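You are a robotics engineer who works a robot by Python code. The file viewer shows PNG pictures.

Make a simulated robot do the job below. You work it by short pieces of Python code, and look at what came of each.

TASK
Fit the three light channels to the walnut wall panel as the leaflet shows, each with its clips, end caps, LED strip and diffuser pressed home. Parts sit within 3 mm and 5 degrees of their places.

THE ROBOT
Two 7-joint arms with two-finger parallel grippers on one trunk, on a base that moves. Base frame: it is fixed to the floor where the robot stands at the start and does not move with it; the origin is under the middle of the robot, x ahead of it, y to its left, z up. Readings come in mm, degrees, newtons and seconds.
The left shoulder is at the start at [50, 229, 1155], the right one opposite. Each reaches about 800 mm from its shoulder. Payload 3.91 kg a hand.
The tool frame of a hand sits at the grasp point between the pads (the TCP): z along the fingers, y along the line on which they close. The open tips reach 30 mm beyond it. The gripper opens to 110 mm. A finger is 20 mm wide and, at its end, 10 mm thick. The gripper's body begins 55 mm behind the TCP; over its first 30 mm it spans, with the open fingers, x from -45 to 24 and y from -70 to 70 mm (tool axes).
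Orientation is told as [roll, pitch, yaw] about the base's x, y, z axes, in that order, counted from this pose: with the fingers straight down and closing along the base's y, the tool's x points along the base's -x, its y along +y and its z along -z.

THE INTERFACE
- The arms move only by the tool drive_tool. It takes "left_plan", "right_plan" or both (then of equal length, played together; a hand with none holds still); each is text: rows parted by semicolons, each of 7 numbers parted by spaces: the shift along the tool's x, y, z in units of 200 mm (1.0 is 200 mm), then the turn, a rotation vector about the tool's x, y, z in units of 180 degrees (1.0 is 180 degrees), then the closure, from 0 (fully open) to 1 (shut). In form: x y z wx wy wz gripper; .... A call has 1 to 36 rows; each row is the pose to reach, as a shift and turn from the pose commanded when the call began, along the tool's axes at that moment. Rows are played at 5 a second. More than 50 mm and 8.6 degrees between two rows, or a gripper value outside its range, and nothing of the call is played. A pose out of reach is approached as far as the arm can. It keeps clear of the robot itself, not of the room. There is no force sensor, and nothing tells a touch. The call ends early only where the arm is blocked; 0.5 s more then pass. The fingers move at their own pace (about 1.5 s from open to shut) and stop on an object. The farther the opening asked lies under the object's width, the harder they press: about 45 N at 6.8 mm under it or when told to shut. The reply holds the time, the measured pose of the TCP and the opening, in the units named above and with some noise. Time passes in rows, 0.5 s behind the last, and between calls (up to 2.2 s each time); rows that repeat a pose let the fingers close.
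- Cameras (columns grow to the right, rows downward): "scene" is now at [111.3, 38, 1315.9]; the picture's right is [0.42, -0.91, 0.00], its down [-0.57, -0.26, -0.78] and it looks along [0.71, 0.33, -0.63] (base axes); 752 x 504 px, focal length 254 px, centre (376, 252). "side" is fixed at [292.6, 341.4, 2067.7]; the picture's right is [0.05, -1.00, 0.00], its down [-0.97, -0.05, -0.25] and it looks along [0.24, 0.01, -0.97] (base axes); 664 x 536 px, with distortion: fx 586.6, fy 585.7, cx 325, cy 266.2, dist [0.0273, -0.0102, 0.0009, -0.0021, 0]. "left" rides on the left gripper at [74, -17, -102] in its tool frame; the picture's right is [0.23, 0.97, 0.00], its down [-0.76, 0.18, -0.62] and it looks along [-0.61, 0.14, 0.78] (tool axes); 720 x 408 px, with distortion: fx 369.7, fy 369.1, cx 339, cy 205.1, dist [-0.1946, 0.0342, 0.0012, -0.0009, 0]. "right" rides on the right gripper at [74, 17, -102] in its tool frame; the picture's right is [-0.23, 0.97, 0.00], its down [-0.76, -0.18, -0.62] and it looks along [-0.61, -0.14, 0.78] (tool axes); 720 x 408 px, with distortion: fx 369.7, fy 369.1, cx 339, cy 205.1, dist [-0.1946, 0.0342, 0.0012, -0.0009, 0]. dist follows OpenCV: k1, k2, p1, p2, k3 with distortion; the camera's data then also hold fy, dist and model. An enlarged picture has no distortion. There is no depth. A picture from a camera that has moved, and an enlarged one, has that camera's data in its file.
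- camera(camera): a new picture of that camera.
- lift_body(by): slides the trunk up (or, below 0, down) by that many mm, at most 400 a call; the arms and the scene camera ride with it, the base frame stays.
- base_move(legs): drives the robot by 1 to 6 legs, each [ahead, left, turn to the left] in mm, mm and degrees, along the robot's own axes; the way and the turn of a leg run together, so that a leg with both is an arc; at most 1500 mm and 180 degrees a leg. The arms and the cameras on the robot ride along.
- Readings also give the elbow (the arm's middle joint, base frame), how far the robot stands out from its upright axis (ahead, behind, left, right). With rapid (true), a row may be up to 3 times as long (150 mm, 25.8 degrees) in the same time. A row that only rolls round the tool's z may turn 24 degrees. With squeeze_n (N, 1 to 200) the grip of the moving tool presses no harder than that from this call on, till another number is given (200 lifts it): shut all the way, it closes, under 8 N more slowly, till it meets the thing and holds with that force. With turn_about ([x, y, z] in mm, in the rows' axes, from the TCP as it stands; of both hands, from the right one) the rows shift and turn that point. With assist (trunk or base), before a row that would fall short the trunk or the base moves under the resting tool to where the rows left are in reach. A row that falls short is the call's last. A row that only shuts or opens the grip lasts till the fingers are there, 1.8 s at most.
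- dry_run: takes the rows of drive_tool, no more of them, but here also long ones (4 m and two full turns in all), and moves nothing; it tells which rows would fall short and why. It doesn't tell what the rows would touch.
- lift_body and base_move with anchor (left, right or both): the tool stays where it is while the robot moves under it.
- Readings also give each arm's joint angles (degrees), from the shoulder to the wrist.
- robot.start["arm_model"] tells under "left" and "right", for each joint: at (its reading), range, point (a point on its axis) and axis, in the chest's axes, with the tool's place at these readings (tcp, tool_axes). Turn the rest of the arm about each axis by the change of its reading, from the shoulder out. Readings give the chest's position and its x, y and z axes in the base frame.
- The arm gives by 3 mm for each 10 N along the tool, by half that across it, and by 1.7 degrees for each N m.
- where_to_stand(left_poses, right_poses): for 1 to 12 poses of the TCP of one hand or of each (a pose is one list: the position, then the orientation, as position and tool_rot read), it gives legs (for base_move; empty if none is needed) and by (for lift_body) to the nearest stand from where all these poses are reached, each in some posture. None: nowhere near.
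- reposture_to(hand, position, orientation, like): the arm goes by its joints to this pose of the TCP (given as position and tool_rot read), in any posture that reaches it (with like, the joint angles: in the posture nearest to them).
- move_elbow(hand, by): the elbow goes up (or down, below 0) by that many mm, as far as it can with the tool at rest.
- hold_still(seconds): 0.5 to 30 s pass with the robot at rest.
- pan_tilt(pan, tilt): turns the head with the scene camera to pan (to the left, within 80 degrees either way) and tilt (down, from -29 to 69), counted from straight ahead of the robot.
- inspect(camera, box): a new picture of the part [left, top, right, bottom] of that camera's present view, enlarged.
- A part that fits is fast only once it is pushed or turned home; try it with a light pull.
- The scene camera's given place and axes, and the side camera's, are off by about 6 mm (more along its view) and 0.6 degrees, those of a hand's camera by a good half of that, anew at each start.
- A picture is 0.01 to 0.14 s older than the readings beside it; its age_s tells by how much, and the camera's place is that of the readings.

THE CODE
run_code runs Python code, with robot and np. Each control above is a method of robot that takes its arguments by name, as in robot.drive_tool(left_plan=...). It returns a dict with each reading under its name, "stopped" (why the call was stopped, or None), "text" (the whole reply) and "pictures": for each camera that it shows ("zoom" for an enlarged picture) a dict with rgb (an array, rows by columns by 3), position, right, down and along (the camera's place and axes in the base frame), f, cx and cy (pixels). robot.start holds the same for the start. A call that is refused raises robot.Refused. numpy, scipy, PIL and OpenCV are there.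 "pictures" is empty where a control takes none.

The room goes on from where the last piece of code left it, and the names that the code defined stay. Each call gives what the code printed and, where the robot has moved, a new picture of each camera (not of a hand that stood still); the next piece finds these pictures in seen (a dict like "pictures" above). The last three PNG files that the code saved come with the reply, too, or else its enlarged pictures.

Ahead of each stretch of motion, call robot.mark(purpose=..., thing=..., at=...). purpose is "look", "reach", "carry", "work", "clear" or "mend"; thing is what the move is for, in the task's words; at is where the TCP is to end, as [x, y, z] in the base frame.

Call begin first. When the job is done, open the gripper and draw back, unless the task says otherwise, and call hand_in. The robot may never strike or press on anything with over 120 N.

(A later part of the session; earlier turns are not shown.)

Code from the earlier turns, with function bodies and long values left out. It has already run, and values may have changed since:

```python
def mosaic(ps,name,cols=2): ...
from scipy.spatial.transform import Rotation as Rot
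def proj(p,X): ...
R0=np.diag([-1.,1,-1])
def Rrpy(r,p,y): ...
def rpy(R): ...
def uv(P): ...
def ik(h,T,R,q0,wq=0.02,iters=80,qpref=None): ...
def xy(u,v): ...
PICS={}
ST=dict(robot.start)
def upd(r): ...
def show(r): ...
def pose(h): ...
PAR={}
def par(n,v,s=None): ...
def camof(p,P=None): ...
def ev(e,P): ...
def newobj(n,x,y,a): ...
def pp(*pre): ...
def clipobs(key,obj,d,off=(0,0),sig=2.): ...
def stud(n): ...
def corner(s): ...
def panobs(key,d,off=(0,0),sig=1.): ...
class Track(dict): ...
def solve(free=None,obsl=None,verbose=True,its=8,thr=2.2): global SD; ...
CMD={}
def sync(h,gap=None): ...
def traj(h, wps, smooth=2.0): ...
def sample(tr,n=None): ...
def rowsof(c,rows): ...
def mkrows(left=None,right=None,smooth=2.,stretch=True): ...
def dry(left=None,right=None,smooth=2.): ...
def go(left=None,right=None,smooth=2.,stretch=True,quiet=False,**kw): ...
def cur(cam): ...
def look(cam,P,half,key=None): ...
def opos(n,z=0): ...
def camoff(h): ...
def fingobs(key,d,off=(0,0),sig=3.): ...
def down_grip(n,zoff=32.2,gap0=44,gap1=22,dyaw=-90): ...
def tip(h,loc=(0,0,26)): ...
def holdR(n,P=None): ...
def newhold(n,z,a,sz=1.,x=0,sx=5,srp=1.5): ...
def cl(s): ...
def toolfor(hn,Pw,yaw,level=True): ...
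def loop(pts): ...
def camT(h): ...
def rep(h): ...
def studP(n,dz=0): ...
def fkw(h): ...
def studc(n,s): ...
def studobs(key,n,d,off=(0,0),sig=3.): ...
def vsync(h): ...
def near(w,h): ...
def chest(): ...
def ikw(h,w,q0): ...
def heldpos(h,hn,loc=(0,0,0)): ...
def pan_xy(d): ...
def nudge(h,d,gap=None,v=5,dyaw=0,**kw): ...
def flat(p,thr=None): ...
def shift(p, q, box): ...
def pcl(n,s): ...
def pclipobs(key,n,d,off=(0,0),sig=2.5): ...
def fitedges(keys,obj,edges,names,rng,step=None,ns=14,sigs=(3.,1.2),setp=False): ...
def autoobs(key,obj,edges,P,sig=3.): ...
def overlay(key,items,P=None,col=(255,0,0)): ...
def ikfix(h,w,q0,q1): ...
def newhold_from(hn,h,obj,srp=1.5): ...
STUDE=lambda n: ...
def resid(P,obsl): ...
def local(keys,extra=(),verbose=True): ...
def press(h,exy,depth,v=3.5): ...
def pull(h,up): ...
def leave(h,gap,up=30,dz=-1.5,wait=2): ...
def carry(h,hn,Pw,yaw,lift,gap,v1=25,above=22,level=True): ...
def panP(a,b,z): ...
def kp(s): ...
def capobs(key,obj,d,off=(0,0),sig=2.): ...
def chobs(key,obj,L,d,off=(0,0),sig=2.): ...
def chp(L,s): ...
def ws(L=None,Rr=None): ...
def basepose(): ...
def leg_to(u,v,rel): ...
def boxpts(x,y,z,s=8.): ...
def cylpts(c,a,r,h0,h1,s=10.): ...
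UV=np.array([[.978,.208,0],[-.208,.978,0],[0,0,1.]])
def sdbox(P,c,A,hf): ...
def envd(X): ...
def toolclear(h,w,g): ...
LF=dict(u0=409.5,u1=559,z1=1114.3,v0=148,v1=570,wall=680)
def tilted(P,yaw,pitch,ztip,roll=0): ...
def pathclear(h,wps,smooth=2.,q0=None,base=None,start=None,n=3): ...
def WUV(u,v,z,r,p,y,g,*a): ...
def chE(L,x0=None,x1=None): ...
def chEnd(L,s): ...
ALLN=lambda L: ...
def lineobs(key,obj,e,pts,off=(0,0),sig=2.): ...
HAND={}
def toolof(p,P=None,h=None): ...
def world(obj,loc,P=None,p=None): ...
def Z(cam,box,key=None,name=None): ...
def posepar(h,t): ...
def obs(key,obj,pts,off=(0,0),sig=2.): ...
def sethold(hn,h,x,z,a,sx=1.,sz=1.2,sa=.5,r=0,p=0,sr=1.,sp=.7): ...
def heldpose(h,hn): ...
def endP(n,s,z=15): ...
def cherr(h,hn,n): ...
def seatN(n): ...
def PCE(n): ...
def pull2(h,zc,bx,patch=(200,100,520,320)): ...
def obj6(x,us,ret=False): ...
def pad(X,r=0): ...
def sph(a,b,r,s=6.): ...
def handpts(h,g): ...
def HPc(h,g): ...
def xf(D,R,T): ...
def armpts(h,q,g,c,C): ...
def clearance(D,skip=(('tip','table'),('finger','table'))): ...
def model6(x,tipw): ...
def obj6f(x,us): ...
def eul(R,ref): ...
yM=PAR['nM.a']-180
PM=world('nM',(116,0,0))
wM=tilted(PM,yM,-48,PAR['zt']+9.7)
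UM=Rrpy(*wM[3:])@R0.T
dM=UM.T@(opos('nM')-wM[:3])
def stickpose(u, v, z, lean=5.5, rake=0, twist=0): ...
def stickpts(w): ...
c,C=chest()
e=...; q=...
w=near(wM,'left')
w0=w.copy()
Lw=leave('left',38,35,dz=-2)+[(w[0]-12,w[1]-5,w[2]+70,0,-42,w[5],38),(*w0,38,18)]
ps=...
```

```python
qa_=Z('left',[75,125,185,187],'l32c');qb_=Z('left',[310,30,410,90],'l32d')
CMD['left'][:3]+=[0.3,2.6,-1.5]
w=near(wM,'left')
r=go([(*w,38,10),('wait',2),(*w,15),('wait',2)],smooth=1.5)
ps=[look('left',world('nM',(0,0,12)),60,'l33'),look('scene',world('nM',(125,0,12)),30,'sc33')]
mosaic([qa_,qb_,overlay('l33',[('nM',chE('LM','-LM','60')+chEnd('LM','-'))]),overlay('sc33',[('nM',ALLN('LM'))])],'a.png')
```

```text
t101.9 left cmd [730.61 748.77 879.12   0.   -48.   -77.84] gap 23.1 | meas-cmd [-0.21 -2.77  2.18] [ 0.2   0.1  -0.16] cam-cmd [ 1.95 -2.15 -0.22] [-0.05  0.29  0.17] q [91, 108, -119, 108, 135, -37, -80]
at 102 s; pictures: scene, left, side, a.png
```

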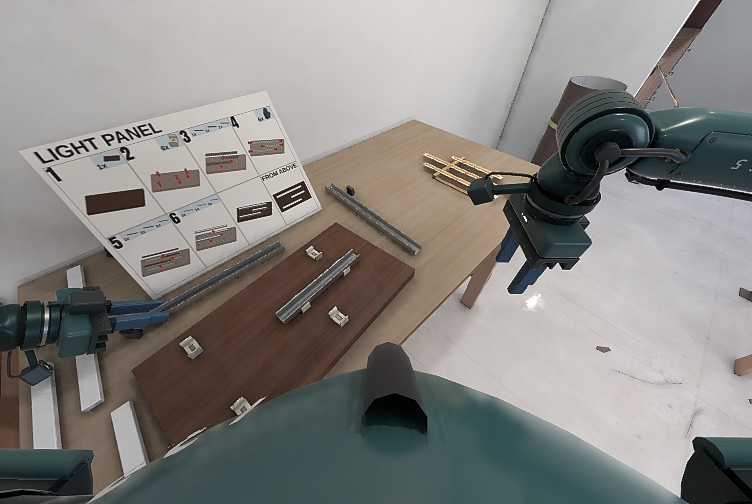

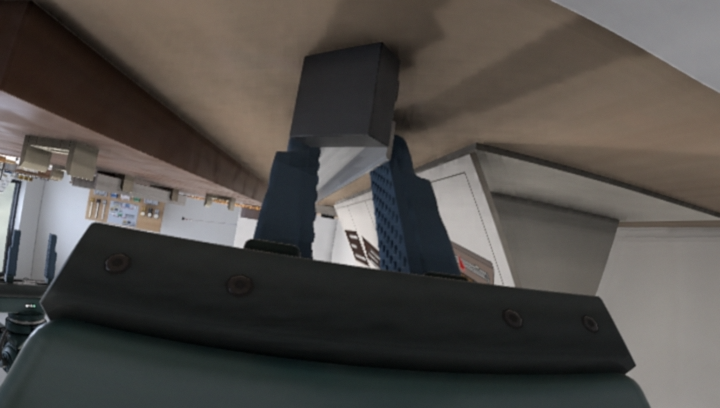

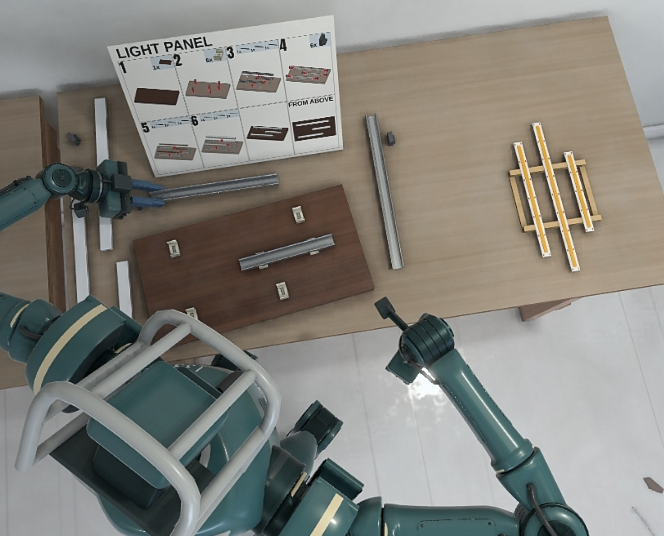

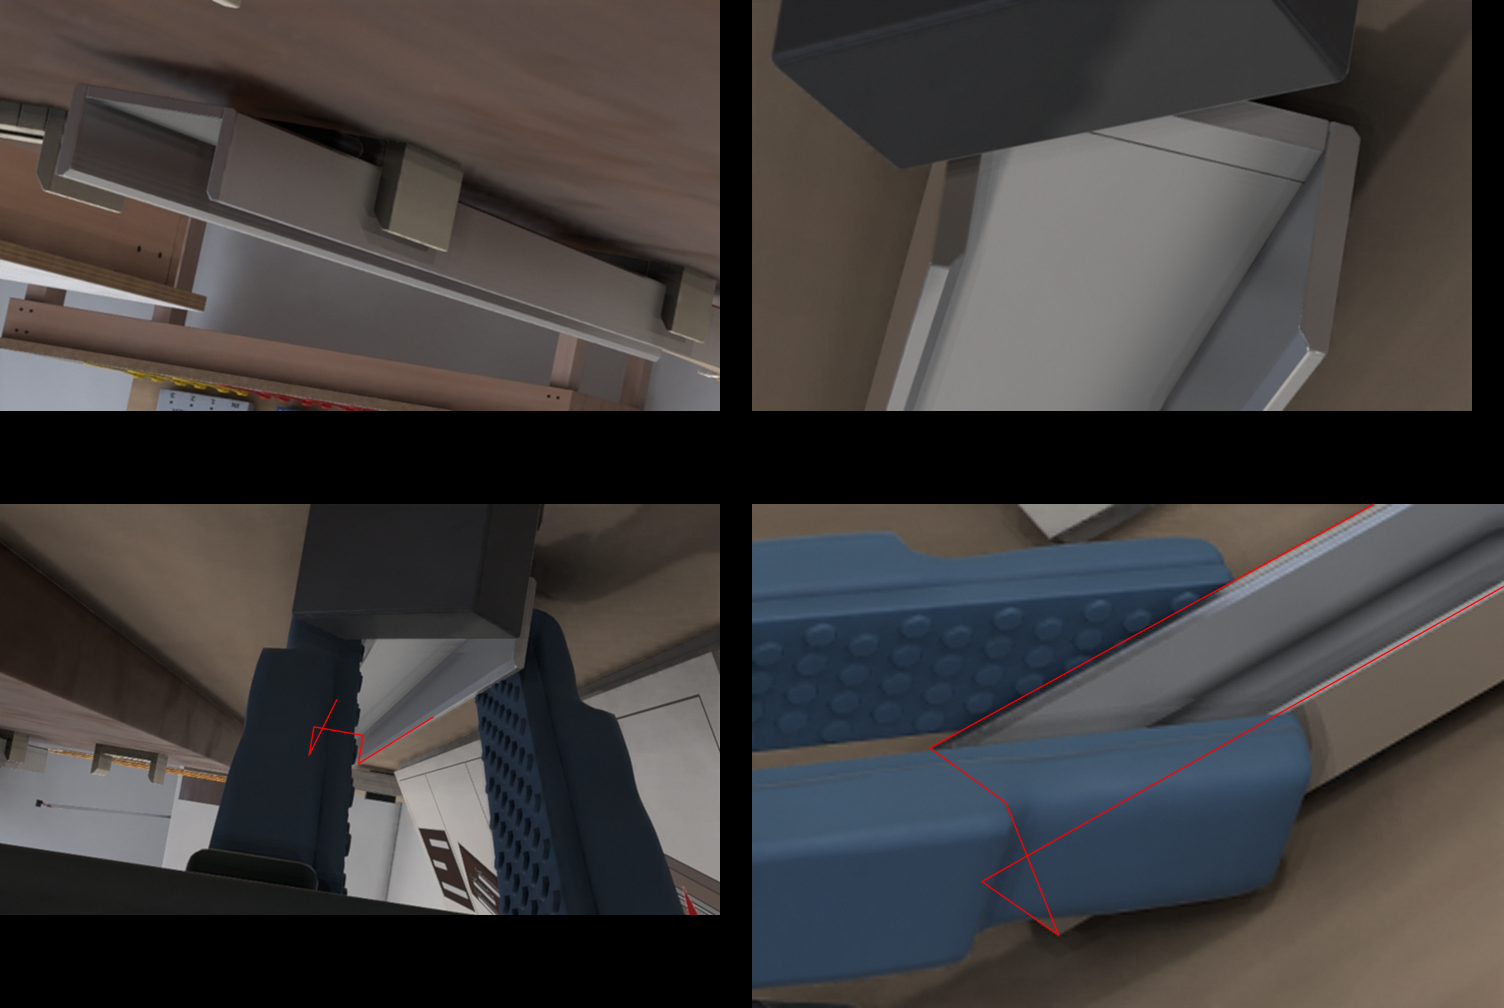

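```python
T,R=pose('left');U=R@R0.T;d=U.T@(opos('nM')-(T+[0.3,0.3,-0.6]))
for k,v,s in(('x',d[0],1.),('z',d[2],1.),('p',47.9,.7)): par('hM.'+k,v,s)
chobs('l33','hM','LM',{'-+t':(523,667),'-+b':(536,583)},(0,504),3)
lineobs('l33','hM',chE('LM')[0],[(362,762)],(0,504))
solve(verbose=False);pp('hM')
CMD['left'][:3]+=[0.2,-2,1.]
c=CMD['left'].copy()
robot.mark(purpose='carry',thing='middle light channel, as a rake for the end cap behind the leaflet',at=[float(v) for v in stickpose(631,560,34,5)[:3]])
p1=np.r_[xy(290,600),c[2]+170,c[3:6]]
Lw=[(c[0],c[1],c[2]+40,*c[3:6],15,20),(*p1,15)]
pathclear('left',Lw);r=go(Lw)
r=upd(robot.lift_body(by=100));show(r);CMD['left'][2]+=100;CMD['right'][2]+=100;rep('left')
ps=[look('left',heldpos('left','hM',(140,0,10)),40,'l34'),look('scene',heldpos('left','hM',(140,0,10)),25,'sc34'),look('side',heldpos('left','hM',(140,0,10)),25,'side34')]
mosaic([overlay(k,[('hM',ALLN('LM'))]) for k in('l34','sc34','side34')],'a.png')
```

```text
hM.x=68.45(0.75); hM.y=0.02(0.29); hM.z=-121.64(0.85); hM.a=0.03(0.20); hM.r=0.03(0.68); hM.p=48.17(0.27)
rows 8 ikerr 0.0 q [100. 127. -90. 128. 125. -66. -50.] [((29.8, 0), ('cam', 'table')), ((33.3, 0), ('tip', 'board')), ((36.0, 0), ('finger', 'board'))]
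t104.0 left cmd [ 659.56  753.62 1050.12    0.    -48.    -77.84] gap 23.1 | meas-cmd [-1.36  1.08 -0.32] [0.3  0.3  0.04] cam-cmd [ 0.22  0.02 -1.6 ] [0.17 0.39 0.1 ] q [89, 128, -85, 129, 130, -60, -54]
t 105.0 stopped the arm was blocked (the scanner: something stands in the trunk's way); the commanded pose is now the measured one
left [658.2, 754.4, 1057.0] [0.3, -47.7, -77.8] gap 23.1 q [89.0, 128.1, -84.8, 128.7, 129.8, -60.7, -53.9] el [365.9, 1039.6, 1169.5]
right [408.5, 200.4, 1017.2] [0.1, 0.1, -122.6] gap 49.7 q [103.0, 56.2, -95.6, 126.4, -81.2, 89.8, -19.7] el [158.4, 32.8, 1203.1]
base [213.2, 559.1, -32.4] chest [212.9, 559.2, 1162.7]
t105.0 left cmd [ 659.56  753.62 1150.12    0.    -48.    -77.84] gap 23.1 | meas-cmd [ -1.36   0.78 -93.12] [0.3  0.3  0.04] cam-cmd [  0.36   1.77 -94.21] [0.12 0.48 0.16] q [89, 128, -85, 129, 130, -61, -54]
at 105 s; pictures: scene, right, left, side, a.png
```

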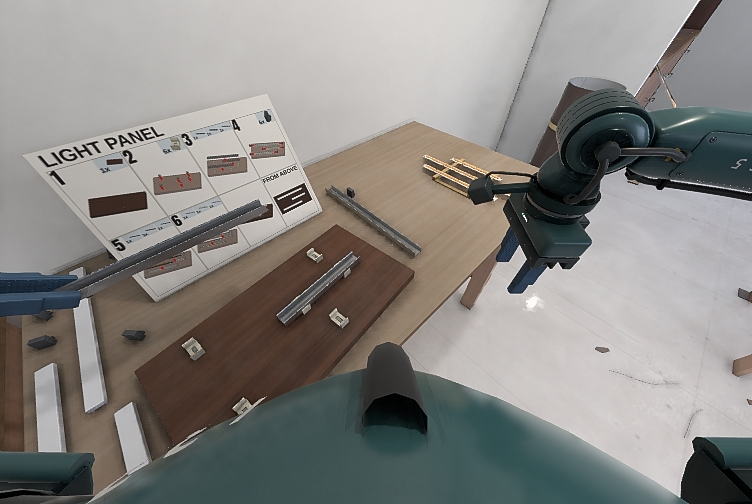

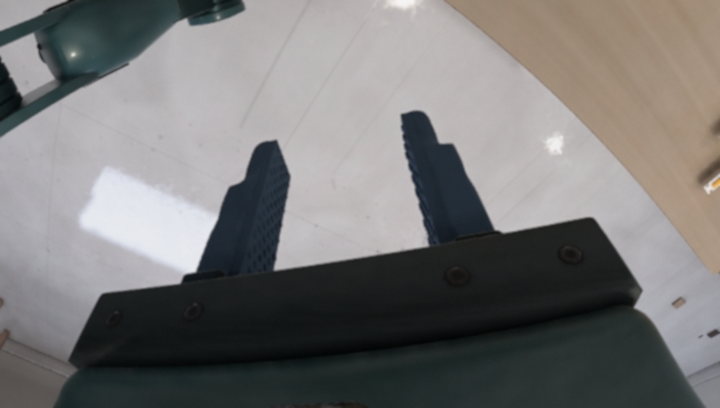

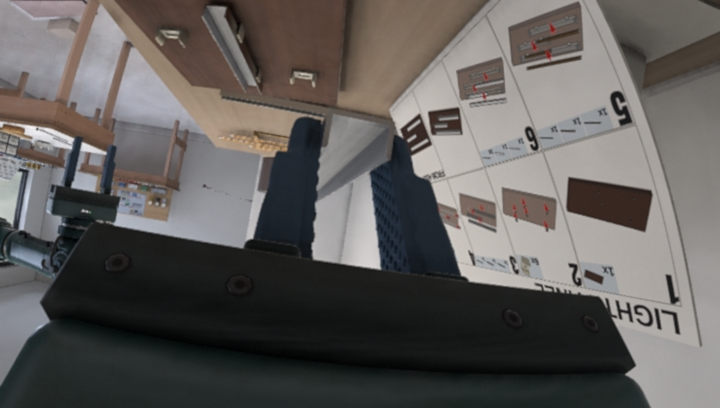

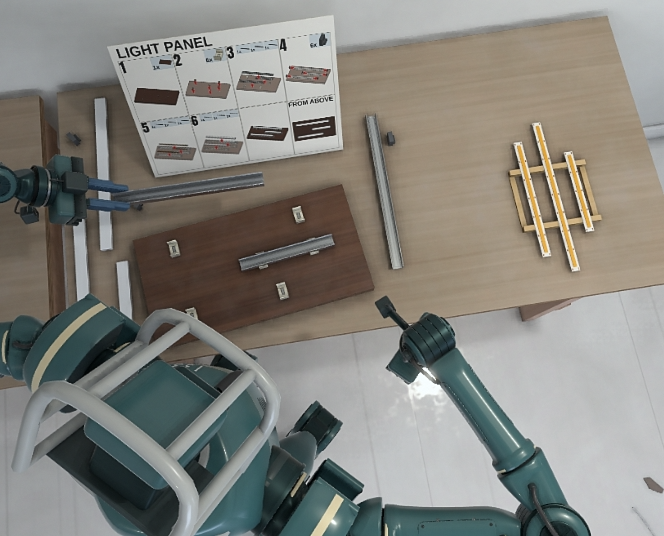

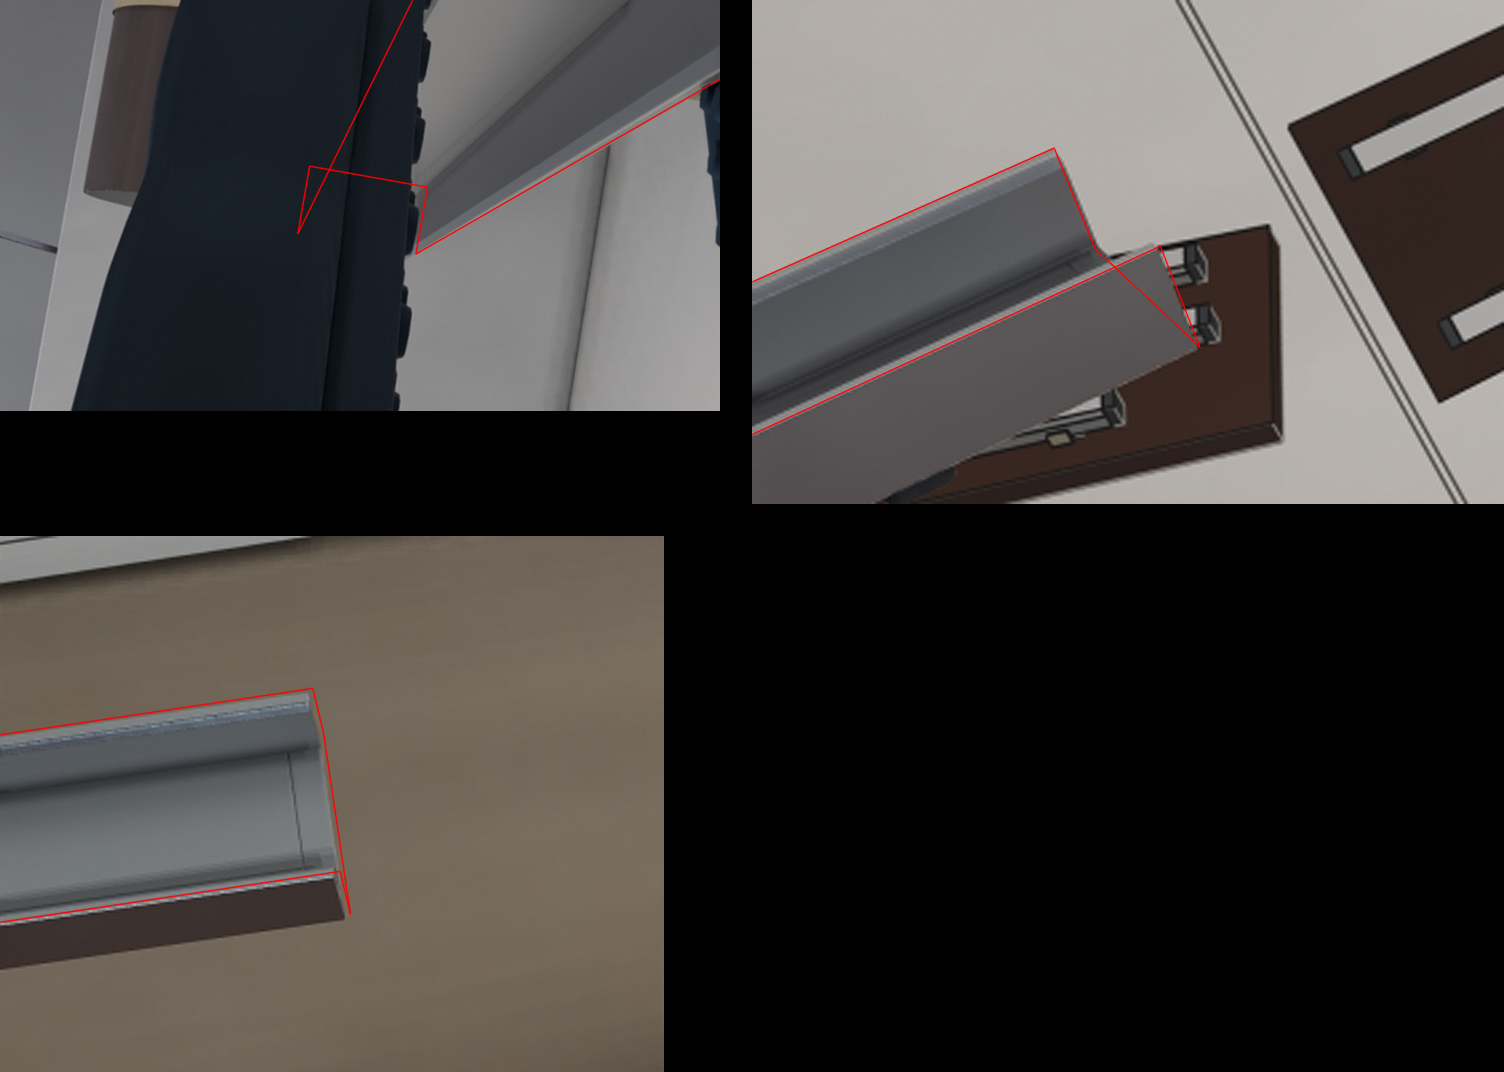

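```python
import inspect as _ins
sync('left',15); sync('right')
print(CMD)
print(ST.keys())
r=robot.camera(camera='scene'); 
from PIL import Image
Image.fromarray(r['pictures']['scene']['rgb']).save('a.png')
r=robot.camera(camera='side'); Image.fromarray(r['pictures']['side']['rgb']).save('b.png')
r=robot.camera(camera='left'); Image.fromarray(r['pictures']['left']['rgb']).save('c.png')
```

```text
{'left': array([ 658.2,  754.4, 1057. ,    0.3,  -47.7,  -77.8,   15. ]), 'right': array([ 408.5,  200.4, 1017.2,    0.1,    0.1, -122.6,   50. ])}
dict_keys(['stopped', 'text', 'time_s', 'left_position', 'left_tool_rot', 'left_finger_gap', 'left_joint angles', 'left_elbow', 'right_position', 'right_tool_rot', 'right_finger_gap', 'right_joint angles', 'right_elbow', 'trunk travel left (down, up)', 'robot x, y, heading', 'stands out', 'chest position', 'chest axes', 'head pan, tilt', 'pictures', 'arm_model', "left joints allow a turn about the tool's z of", "right joints allow a turn about the tool's z of", 'left hand out of reach, approached as far as the arm can'])
at 105 s; pictures: a.png, b.png, c.png
```

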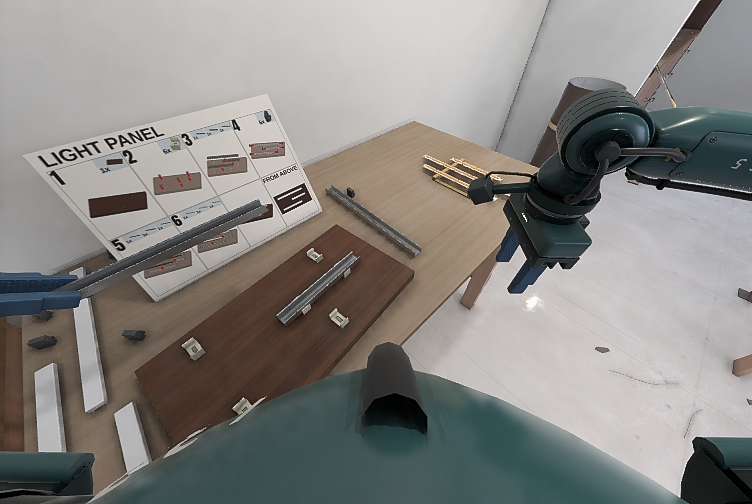

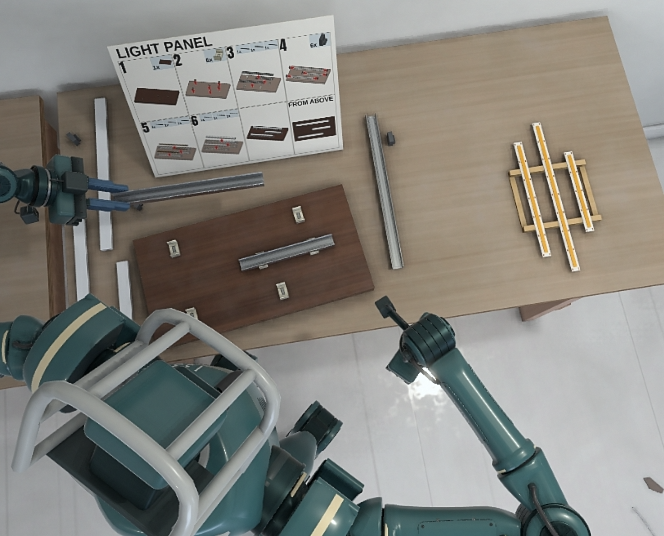

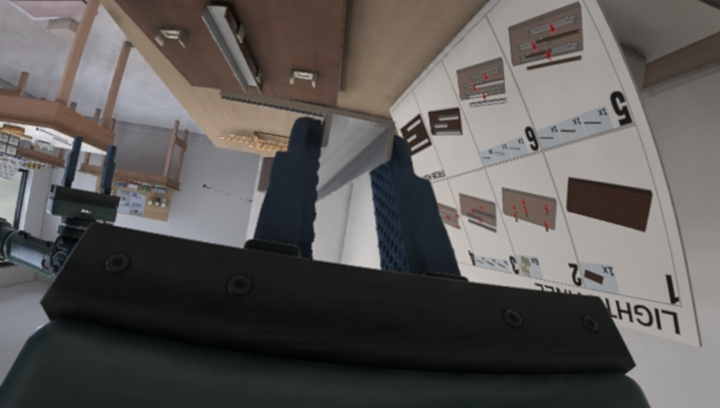

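```python
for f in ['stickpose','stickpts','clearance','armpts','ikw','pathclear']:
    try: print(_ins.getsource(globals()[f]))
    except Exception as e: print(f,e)
print(LF)
print(ST['text'])
print(stickpose(631,355,34), stickpose(629,362,2.5), stickpose(625,570,2.5))
print(basepose(), chest())
```

```text
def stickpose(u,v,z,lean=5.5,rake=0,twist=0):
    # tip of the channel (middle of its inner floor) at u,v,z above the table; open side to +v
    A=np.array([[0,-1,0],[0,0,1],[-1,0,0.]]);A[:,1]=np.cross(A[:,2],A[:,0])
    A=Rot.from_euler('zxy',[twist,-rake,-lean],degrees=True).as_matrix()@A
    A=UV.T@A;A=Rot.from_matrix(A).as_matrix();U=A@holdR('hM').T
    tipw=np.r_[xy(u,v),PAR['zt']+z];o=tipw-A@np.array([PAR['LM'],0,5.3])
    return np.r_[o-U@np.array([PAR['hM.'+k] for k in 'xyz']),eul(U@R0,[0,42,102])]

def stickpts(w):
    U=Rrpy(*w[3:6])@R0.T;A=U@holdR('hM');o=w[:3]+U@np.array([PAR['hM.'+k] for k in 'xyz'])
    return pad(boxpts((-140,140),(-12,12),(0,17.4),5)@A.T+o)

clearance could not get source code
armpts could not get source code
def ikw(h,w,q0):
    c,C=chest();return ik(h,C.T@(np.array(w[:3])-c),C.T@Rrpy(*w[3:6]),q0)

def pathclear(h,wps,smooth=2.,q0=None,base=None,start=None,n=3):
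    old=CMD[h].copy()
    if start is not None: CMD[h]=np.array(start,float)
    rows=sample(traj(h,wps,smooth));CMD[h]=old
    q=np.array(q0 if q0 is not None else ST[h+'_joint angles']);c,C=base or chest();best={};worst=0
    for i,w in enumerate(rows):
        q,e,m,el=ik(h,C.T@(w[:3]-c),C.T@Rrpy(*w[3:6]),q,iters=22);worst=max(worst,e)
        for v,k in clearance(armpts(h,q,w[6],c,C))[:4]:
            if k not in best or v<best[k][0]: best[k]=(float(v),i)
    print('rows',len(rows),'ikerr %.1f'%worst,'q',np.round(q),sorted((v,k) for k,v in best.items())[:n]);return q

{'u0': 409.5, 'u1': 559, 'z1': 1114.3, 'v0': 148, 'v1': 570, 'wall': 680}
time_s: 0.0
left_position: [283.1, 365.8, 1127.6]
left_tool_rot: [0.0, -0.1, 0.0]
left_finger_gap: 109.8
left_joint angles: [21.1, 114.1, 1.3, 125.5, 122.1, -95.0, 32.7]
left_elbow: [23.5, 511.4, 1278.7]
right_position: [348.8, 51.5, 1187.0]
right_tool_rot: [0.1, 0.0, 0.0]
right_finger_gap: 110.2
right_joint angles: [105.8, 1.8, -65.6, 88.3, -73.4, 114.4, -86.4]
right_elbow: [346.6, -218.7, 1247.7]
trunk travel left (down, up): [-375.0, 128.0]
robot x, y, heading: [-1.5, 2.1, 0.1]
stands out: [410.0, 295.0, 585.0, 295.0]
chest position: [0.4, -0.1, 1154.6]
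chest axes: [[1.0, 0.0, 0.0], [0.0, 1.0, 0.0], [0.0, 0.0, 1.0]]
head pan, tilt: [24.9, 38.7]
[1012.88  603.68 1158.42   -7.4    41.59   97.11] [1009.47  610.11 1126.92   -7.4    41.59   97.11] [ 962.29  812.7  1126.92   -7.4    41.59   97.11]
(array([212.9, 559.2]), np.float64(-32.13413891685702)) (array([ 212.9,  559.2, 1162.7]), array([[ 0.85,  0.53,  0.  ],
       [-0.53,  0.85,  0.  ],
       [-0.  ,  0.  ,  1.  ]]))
at 105 s; pictures: none, as the robot has not moved
```

```python
c,C=chest()
sh=c+C@np.array([50,229,0.])
def wrist(w):
    U=Rrpy(*w[3:6])@R0.T
    return w
print(R0)
def wdist(w):
    z=Rrpy(*w[3:6])[:,2]
    return np.linalg.norm(np.array(w[:3])-190*z-sh)
print(Rrpy(0,0,0))
q0=np.array(ST['left_joint angles'],float)
def chk(w,q,g=15):
    q,e,m,el=ikw('left',w,q)
    D=armpts('left',q,g,c,C);D['stick']=stickpts(np.array(w))
    cl=clearance(D)
    return q,e,m,el,cl[:4]
qs=np.array([80,60,-90,30,100,-50,100.])
for lean in (5.5,6.3):
  for (u,v,z,rk) in [(632,615,30,0),(632,615,30,8),(632,615,30,-8),(631,480,30,0),(631,355,30,0),(631,355,30,-5),(631,355,30,5),(629,362,2.5,0),(627,470,2.5,0),(625,570,2.5,0),(625,570,2.5,6)]:
    w=stickpose(u,v,z,lean,rk)
    q,e,m,el,cl=chk(w,qs)
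    print(lean,(u,v,z,rk),np.round(uv(w[:3]),0),'wd %.0f e %.1f'%(wdist(w),e),np.round(q),cl[:3])
```

```text
[[-1.  0.  0.]
 [ 0.  1.  0.]
 [ 0.  0. -1.]]
[[-1.  0.  0.]
 [ 0.  1.  0.]
 [ 0.  0. -1.]]
5.5 (632, 615, 30, 0) [605. 640.] wd 613 e 1.9 [ 109.   58.  -56.    7.   85. -104.   89.] [(24.0, ('body', 'wall')), (28.9, ('stick', 'table')), (36.4, ('stick', 'wall'))]
5.5 (632, 615, 30, 8) [606. 678.] wd 626 e 21.3 [  97.   65.  -24.   16.   71. -110.   90.] [(27.2, ('stick', 'table')), (36.2, ('stick', 'wall')), (38.2, ('body', 'wall'))]
5.5 (632, 615, 30, -8) [605. 601.] wd 606 e 0.0 [ 107.   60.  -71.   24.   96. -100.  101.] [(23.3, ('body', 'wall')), (28.2, ('stick', 'table')), (34.3, ('tip', 'board'))]
5.5 (631, 480, 30, 0) [604. 505.] wd 598 e 0.0 [ 98.  57. -62.  32. 101. -93. 111.] [(23.5, ('body', 'wall')), (26.7, ('finger', 'strut')), (28.7, ('tip', 'board'))]
5.5 (631, 355, 30, 0) [604. 380.] wd 611 e 0.0 [100.  36. -52.  14.  86. -88. 111.] [(21.9, ('flange', 'strut')), (23.5, ('body', 'wall')), (26.9, ('fore', 'strut'))]
5.5 (631, 355, 30, -5) [604. 356.] wd 621 e 12.0 [100.  34. -55.  16.  84. -88. 115.] [(19.6, ('tip', 'board')), (28.4, ('stick', 'table')), (29.7, ('finger', 'board'))]
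5.5 (631, 355, 30, 5) [604. 404.] wd 603 e 0.0 [ 94.  46. -52.  27.  95. -86. 114.] [(21.3, ('flange', 'strut')), (22.8, ('body', 'wall')), (24.1, ('body', 'strut'))]
5.5 (629, 362, 2.5, 0) [602. 387.] wd 602 e 0.0 [ 93.  44. -55.  28.  93. -85. 116.] [(1.4, ('stick', 'table')), (16.3, ('flange', 'strut')), (17.0, ('finger', 'board'))]
5.5 (627, 470, 2.5, 0) [600. 495.] wd 588 e 0.0 [ 91.  60. -60.  39. 102. -89. 113.] [(1.4, ('stick', 'table')), (15.0, ('finger', 'board')), (18.9, ('finger', 'strut'))]
5.5 (625, 570, 2.5, 0) [598. 595.] wd 593 e 0.0 [ 93.  68. -62.  36. 105. -95. 105.] [(1.4, ('stick', 'table')), (18.5, ('tip', 'board')), (23.8, ('finger', 'board'))]
5.5 (625, 570, 2.5, 6) [599. 623.] wd 600 e 0.0 [ 90.  69. -54.  30. 107. -97.  99.] [(0.1, ('stick', 'table')), (28.6, ('body', 'wall')), (31.2, ('tip', 'board'))]
6.3 (632, 615, 30, 0) [601. 640.] wd 608 e 0.0 [ 105.   64.  -65.   20.   98. -102.   95.] [(26.8, ('body', 'wall')), (28.7, ('stick', 'table')), (36.4, ('stick', 'wall'))]
6.3 (632, 615, 30, 8) [602. 678.] wd 621 e 14.0 [  97.   65.  -23.   16.   71. -109.   89.] [(27.1, ('stick', 'table')), (36.2, ('stick', 'wall')), (36.6, ('body', 'wall'))]
6.3 (632, 615, 30, -8) [601. 601.] wd 600 e 0.0 [106.  64. -72.  30.  98. -99. 104.] [(27.7, ('body', 'wall')), (28.0, ('stick', 'table')), (31.3, ('tip', 'board'))]
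6.3 (631, 480, 30, 0) [600. 505.] wd 592 e 0.0 [ 96.  59. -62.  37. 102. -91. 113.] [(22.8, ('finger', 'strut')), (25.3, ('tip', 'board')), (27.6, ('tip', 'strut'))]
6.3 (631, 355, 30, 0) [600. 380.] wd 605 e 0.0 [ 97.  41. -56.  24.  91. -86. 116.] [(17.4, ('flange', 'strut')), (25.3, ('tip', 'board')), (27.8, ('body', 'wall'))]
6.3 (631, 355, 30, -5) [600. 356.] wd 615 e 4.1 [101.  32. -52.  11.  80. -88. 113.] [(22.4, ('tip', 'board')), (28.3, ('stick', 'table')), (29.9, ('stick', 'board'))]
6.3 (631, 355, 30, 5) [601. 404.] wd 597 e 0.0 [ 92.  48. -53.  32.  97. -85. 116.] [(16.3, ('flange', 'strut')), (23.4, ('body', 'strut')), (24.7, ('tip', 'board'))]
6.3 (629, 362, 2.5, 0) [598. 387.] wd 596 e 0.0 [ 91.  46. -56.  33.  95. -84. 118.] [(1.2, ('stick', 'table')), (10.9, ('flange', 'strut')), (13.3, ('finger', 'board'))]
6.3 (627, 470, 2.5, 0) [596. 495.] wd 582 e 0.0 [ 90.  62. -60.  43. 103. -87. 115.] [(1.2, ('stick', 'table')), (11.3, ('finger', 'board')), (15.0, ('finger', 'strut'))]
6.3 (625, 570, 2.5, 0) [594. 595.] wd 587 e 0.0 [ 92.  70. -62.  40. 107. -93. 106.] [(1.2, ('stick', 'table')), (14.9, ('tip', 'board')), (20.9, ('stick', 'board'))]
6.3 (625, 570, 2.5, 6) [595. 623.] wd 594 e 0.0 [ 87.  71. -53.  35. 109. -96. 100.] [(-0.0, ('stick', 'table')), (29.2, ('tip', 'board')), (30.6, ('stick', 'board'))]
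at 105 s; pictures: none, as the robot has not moved
```

```python
import dis
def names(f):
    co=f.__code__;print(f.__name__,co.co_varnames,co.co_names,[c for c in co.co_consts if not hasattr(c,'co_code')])
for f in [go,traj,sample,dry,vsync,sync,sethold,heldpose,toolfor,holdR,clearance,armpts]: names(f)
T=traj('left',[(658.2,754.4,1057,-7,42,97,15)],2.0)
print(type(T), np.shape(T))
rows=sample(T);print(np.round(np.array(rows),1))
```

```text
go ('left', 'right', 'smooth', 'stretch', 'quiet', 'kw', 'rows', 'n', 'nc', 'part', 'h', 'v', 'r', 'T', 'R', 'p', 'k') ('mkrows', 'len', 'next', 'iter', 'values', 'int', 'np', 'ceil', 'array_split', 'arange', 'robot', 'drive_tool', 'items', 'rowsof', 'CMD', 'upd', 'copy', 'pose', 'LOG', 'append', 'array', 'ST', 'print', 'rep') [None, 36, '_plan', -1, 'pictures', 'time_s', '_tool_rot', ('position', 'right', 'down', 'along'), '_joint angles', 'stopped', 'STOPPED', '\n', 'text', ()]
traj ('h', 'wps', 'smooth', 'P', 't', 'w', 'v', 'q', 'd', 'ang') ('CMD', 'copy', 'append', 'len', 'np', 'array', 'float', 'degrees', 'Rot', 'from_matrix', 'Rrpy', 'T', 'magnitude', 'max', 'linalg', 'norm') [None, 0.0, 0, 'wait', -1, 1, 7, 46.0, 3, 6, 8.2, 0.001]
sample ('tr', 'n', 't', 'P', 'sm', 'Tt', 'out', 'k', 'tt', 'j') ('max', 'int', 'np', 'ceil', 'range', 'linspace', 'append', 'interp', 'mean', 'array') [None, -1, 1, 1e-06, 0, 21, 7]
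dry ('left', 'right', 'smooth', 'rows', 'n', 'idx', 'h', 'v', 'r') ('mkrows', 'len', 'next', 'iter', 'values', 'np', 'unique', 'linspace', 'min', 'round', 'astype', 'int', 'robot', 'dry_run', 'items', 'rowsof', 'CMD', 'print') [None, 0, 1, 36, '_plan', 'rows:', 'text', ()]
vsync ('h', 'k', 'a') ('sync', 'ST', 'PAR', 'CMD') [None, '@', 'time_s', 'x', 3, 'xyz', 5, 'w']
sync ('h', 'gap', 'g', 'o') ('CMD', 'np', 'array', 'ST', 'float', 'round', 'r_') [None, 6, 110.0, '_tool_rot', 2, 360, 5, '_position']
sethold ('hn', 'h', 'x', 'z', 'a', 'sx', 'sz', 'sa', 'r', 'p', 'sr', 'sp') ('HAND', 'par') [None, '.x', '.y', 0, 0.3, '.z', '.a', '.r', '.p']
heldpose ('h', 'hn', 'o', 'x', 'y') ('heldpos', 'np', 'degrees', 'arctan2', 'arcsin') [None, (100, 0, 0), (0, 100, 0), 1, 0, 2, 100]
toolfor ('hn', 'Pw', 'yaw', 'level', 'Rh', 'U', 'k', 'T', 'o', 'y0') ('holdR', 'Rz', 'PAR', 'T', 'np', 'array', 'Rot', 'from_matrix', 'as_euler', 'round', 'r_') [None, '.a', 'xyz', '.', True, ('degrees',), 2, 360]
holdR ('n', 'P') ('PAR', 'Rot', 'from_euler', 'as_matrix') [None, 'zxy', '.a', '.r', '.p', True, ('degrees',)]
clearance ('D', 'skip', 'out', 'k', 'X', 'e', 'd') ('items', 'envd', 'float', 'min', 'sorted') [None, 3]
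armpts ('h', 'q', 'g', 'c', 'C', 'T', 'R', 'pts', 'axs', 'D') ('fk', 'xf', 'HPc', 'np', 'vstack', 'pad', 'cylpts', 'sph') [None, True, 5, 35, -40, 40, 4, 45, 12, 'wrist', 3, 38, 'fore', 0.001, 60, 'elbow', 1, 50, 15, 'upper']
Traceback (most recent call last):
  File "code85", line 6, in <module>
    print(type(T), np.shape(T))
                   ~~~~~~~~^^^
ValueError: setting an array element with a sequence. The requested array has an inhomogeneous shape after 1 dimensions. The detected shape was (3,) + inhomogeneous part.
at 105 s; pictures: none, as the robot has not moved
```

```python
from scipy.spatial.transform import Rotation as Rot
def rollpath(w0,w1,sign,n=12,bump=np.zeros(3),ease=1.0):
    Ra=Rrpy(*w0[3:6]);Rb=Rrpy(*w1[3:6]);Rm=Ra@Rot.from_rotvec([0,0,sign*np.pi]).as_matrix()
    res=Rot.from_matrix(Rm.T@Rb).as_rotvec();out=[];ref=np.array(w0[3:6])
    for s in np.linspace(0,1,n+1)[1:]:
        R=Ra@Rot.from_rotvec([0,0,sign*np.pi*s]).as_matrix()@Rot.from_rotvec(res*s).as_matrix()
        e=eul(R,ref);ref=e;t=1-(1-s)**ease
        p=np.array(w0[:3])*(1-t)+np.array(w1[:3])*t+bump*np.sin(np.pi*s)
        out.append((*p,*e,15))
    return out
def stickclear(wps,smooth=2.,start=None,q0=None,show_=6):
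    old=CMD['left'].copy()
    if start is not None: CMD['left']=np.array(start,float)
    rows=sample(traj('left',wps,smooth));CMD['left']=old
    q=np.array(q0 if q0 is not None else ST['left_joint angles'],float);c,C=chest();best={};worst=0;wdm=0
    sh=c+C@np.array([50,229,0.])
    for i,w in enumerate(rows):
        q,e,m,el=ik('left',C.T@(w[:3]-c),C.T@Rrpy(*w[3:6]),q,iters=30);worst=max(worst,e)
        wdm=max(wdm,np.linalg.norm(w[:3]-190*Rrpy(*w[3:6])[:,2]-sh))
        D=armpts('left',q,w[6],c,C);D['stick']=stickpts(w)
        for v,k in clearance(D)[:6]:
            if k not in best or v<best[k][0]: best[k]=(float(v),i)
    print('rows',len(rows),'ikerr %.1f wd %.0f'%(worst,wdm),'q',np.round(q),sorted((v,k) for k,v in best.items())[:show_]);return q,rows
w1=stickpose(390,665,55,lean=5.5)
for sg in (1,-1):
    P=rollpath(CMD['left'],w1,sg,ease=2.0)
    mid=np.array(P[5]);print(sg,np.round(mid),np.round(uv(stickpts(mid).mean(0))),np.round(P[-1]))
```

```text
1 [ 699.  831. 1149.   46.   -0. -171.   15.] [265. 588.] [ 713.  857. 1179.   -7.   42. -263.   15.]
-1 [ 699.  831. 1149.  -49.   -4.   13.   15.] [426. 581.] [ 713.  857. 1179.   -7.   42.   97.   15.]
at 105 s; pictures: none, as the robot has not moved
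```

```python
def SP(u,v,z,lean=5.5,rake=0,spd=None):
    w=stickpose(u,v,z,lean,rake);return (*w,15) if spd is None else (*w,15,spd)
for (u1,v1,z1,bu) in [(390,665,55,0),(420,680,55,-40),(380,670,50,-40)]:
    w1=stickpose(u1,v1,z1,lean=5.5)
    P=rollpath(CMD['left'],w1,-1,ease=2.0,bump=np.r_[xy(bu,0)-xy(0,0),0])
    P2=P+[SP(560,640,40,6,0),SP(612,610,32,6,-4,30),SP(629,565,30,5.8,-4,25),SP(629,440,30,5.5,0,30)]
    q,rows=stickclear(P2)
print(np.round(uv(CMD['left'][:3])))
```

```text
rows 42 ikerr 0.0 wd 597 q [ 97.  53. -61.  33.  99. -90. 114.] [((-2.8, 14), ('stick', 'strut')), ((-2.5, 16), ('stick', 'board')), ((22.1, 36), ('tip', 'board')), ((23.8, 39), ('finger', 'strut')), ((25.5, 41), ('body', 'wall')), ((28.5, 37), ('stick', 'table'))]
rows 41 ikerr 0.0 wd 597 q [ 97.  53. -61.  33.  99. -90. 114.] [((-2.4, 16), ('stick', 'board')), ((8.5, 13), ('stick', 'strut')), ((21.8, 35), ('tip', 'board')), ((23.8, 38), ('finger', 'strut')), ((25.5, 40), ('body', 'wall')), ((28.5, 36), ('stick', 'table'))]
rows 42 ikerr 0.0 wd 597 q [ 97.  53. -61.  33.  99. -90. 114.] [((-2.4, 17), ('stick', 'board')), ((21.9, 36), ('tip', 'board')), ((23.8, 39), ('finger', 'strut')), ((25.1, 14), ('stick', 'strut')), ((25.5, 41), ('body', 'wall')), ((28.5, 37), ('stick', 'table'))]
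[289. 601.]
at 105 s; pictures: none, as the robot has not moved
```

```python
def rollpath2(w0,w1,sign,knots,n=12):
    P=rollpath(w0,w1,sign,n);ss=[0]+[k[0] for k in knots]+[1]
    pts=np.array([w0[:3]]+[np.r_[xy(k[1],k[2]),k[3]] for k in knots]+[w1[:3]])
    out=[]
    for s,p in zip(np.linspace(0,1,n+1)[1:],P):
        out.append((*[np.interp(s,ss,pts[:,j]) for j in range(3)],*p[3:]))
    return out
w1=stickpose(400,675,55,lean=5.5)
P=rollpath2(CMD['left'],w1,-1,[(0.333,262,660,1140),(0.667,270,705,1178),(0.833,300,710,1180)])
P2=P+[SP(560,645,42,6,0),SP(612,612,32,6,-4,30),SP(629,565,30,5.8,-4,25),SP(629,440,30,5.5,0,30)]
q,rows=stickclear(P2)
dry(left=P2)
```

```text
rows 42 ikerr 0.0 wd 597 q [ 97.  53. -61.  33.  99. -90. 114.] [((18.4, 35), ('stick', 'board')), ((22.2, 36), ('tip', 'board')), ((23.8, 39), ('finger', 'strut')), ((25.5, 41), ('body', 'wall')), ((28.2, 39), ('stick', 'strut')), ((28.5, 37), ('stick', 'table'))]
42 rows: every row is in reach
at 105 s; pictures: scene, side
```

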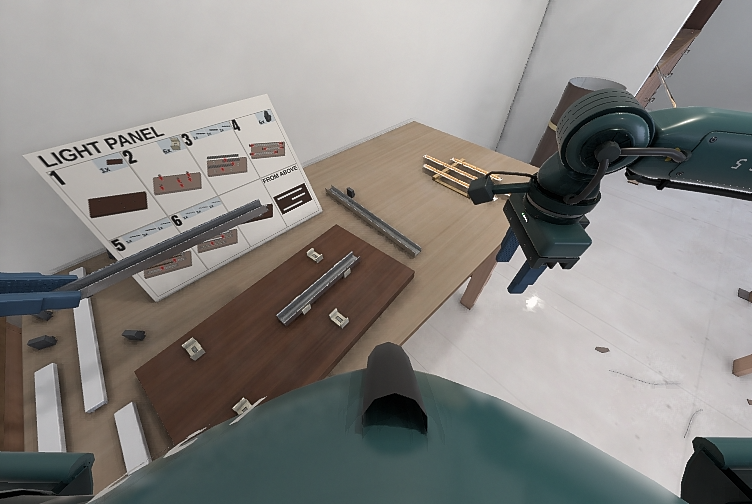

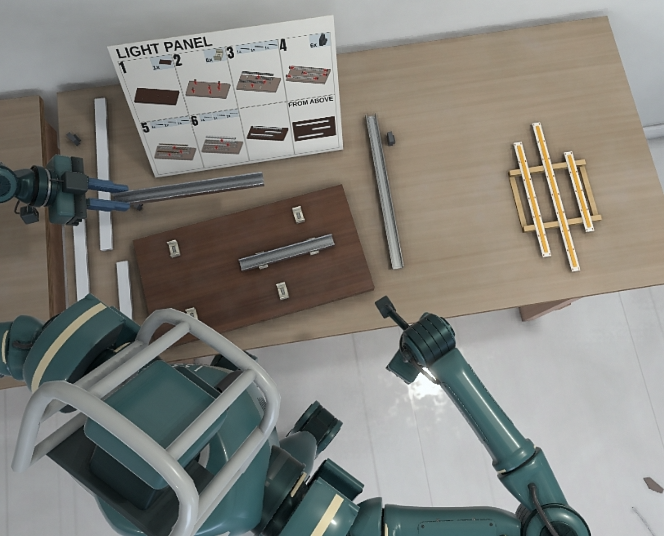

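```python
Pa=P+[SP(555,650,44,6,0),SP(606,622,34,6,-3,25)]
robot.mark(purpose='carry',thing='middle channel (as a rake for the end cap behind the leaflet)',at=[float(x) for x in Pa[-1][:3]])
r=go(left=Pa)
```

```text
t112.7 left cmd [ 933.47  844.9  1159.09   -7.72   38.58   97.21] gap 23.1 | meas-cmd [2.03 0.4  0.51] [-0.18  0.22 -0.51] cam-cmd [ 2.9  -0.03 -0.7 ] [ 0.05  0.26 -0.24] q [84, 69, -31, 42, 85, -107, 108]
at 113 s; pictures: scene, left, side
```

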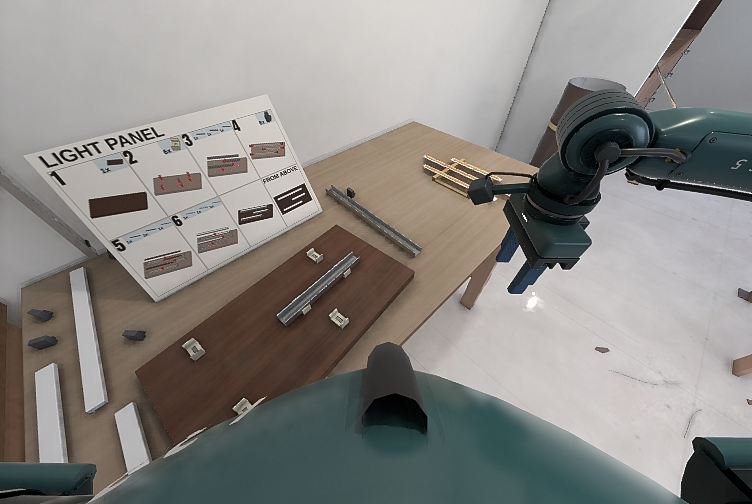

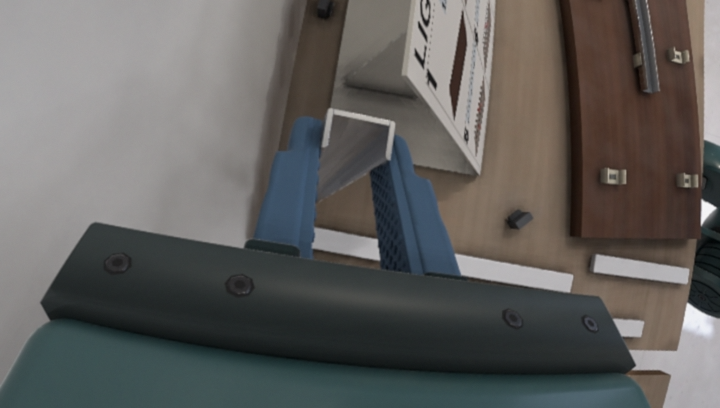

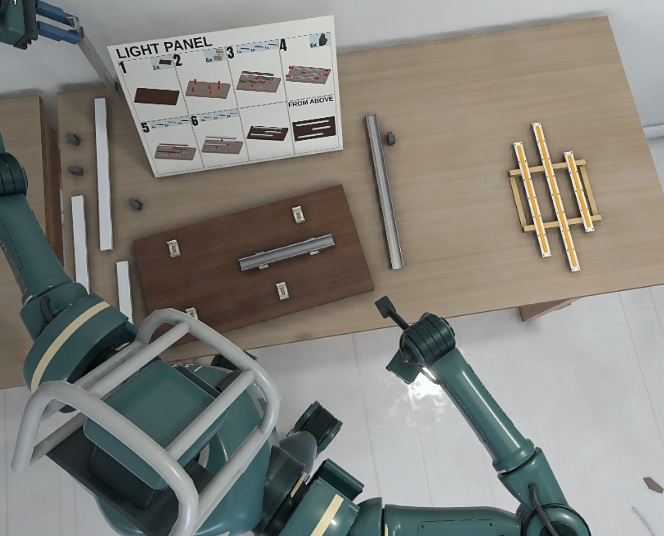

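```python
a=Z('left',[260,0,440,120],'rk1');b=Z('left',[270,90,450,230],'rk2');c_=Z('scene',[0,140,160,290],'rk3');d=Z('side',[20,0,160,140],'rk4')
mosaic([a,b,c_,d],'a.png',2)
```

```text
# Z (cam, box, key=None, name=None)
# look (cam, P, half, key=None)
# overlay (key, items, P=None, col=(255, 0, 0))
# camof (p, P=None)
# cur (cam)
# solve (free=None, obsl=None, verbose=True, its=8, thr=2.2)
# local (keys, extra=(), verbose=True)
at 113 s; pictures: a.png
```

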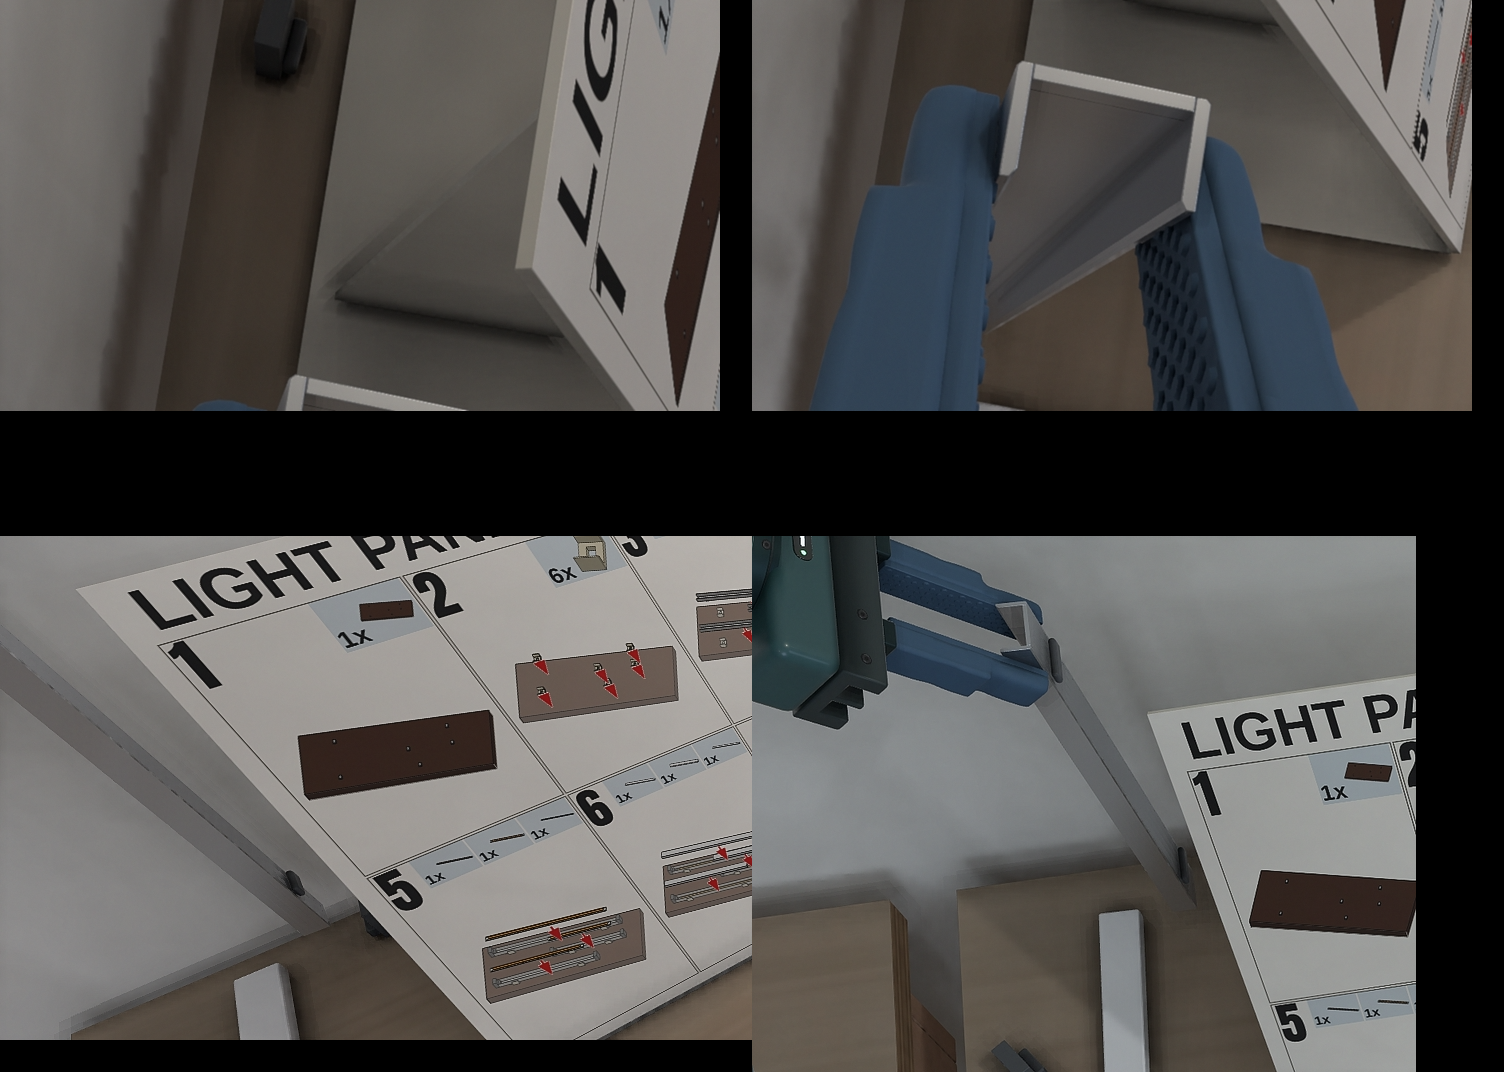

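```python
E=chE('LM')+chEnd('LM','')+chEnd('LM','-')+[(('-LM','NW','NB'),('LM','NW','NB')),(('-LM','-NW','NB'),('LM','-NW','NB'))]
s1=Z('scene',[45,225,105,275],'rk5');s2=Z('side',[85,55,135,105],'rk6')
o=[overlay(k,[('hM',E)]) for k in('rk2','rk4','rk5','rk6')]
print(type(o[0]))
mosaic(o,'a.png',2)
print(PAR['k6.x'],PAR['k6.y'],PAR['k6.a'])
for k in ['rk1']:
    p=camof(PICS[k]);print(proj(p,world('k6',(0,0,0))),proj(p,world('k6',(0,'CW','CH'))),proj(p,world('k6',('-CD','CW','CH'))))
```

```text
<class 'dict'>
1031.2697949412534 619.624558659304 187.247234019991
[[287.93  52.04]] [[295.62 -11.64]] [[271.3  -18.21]]
at 113 s; pictures: a.png
```

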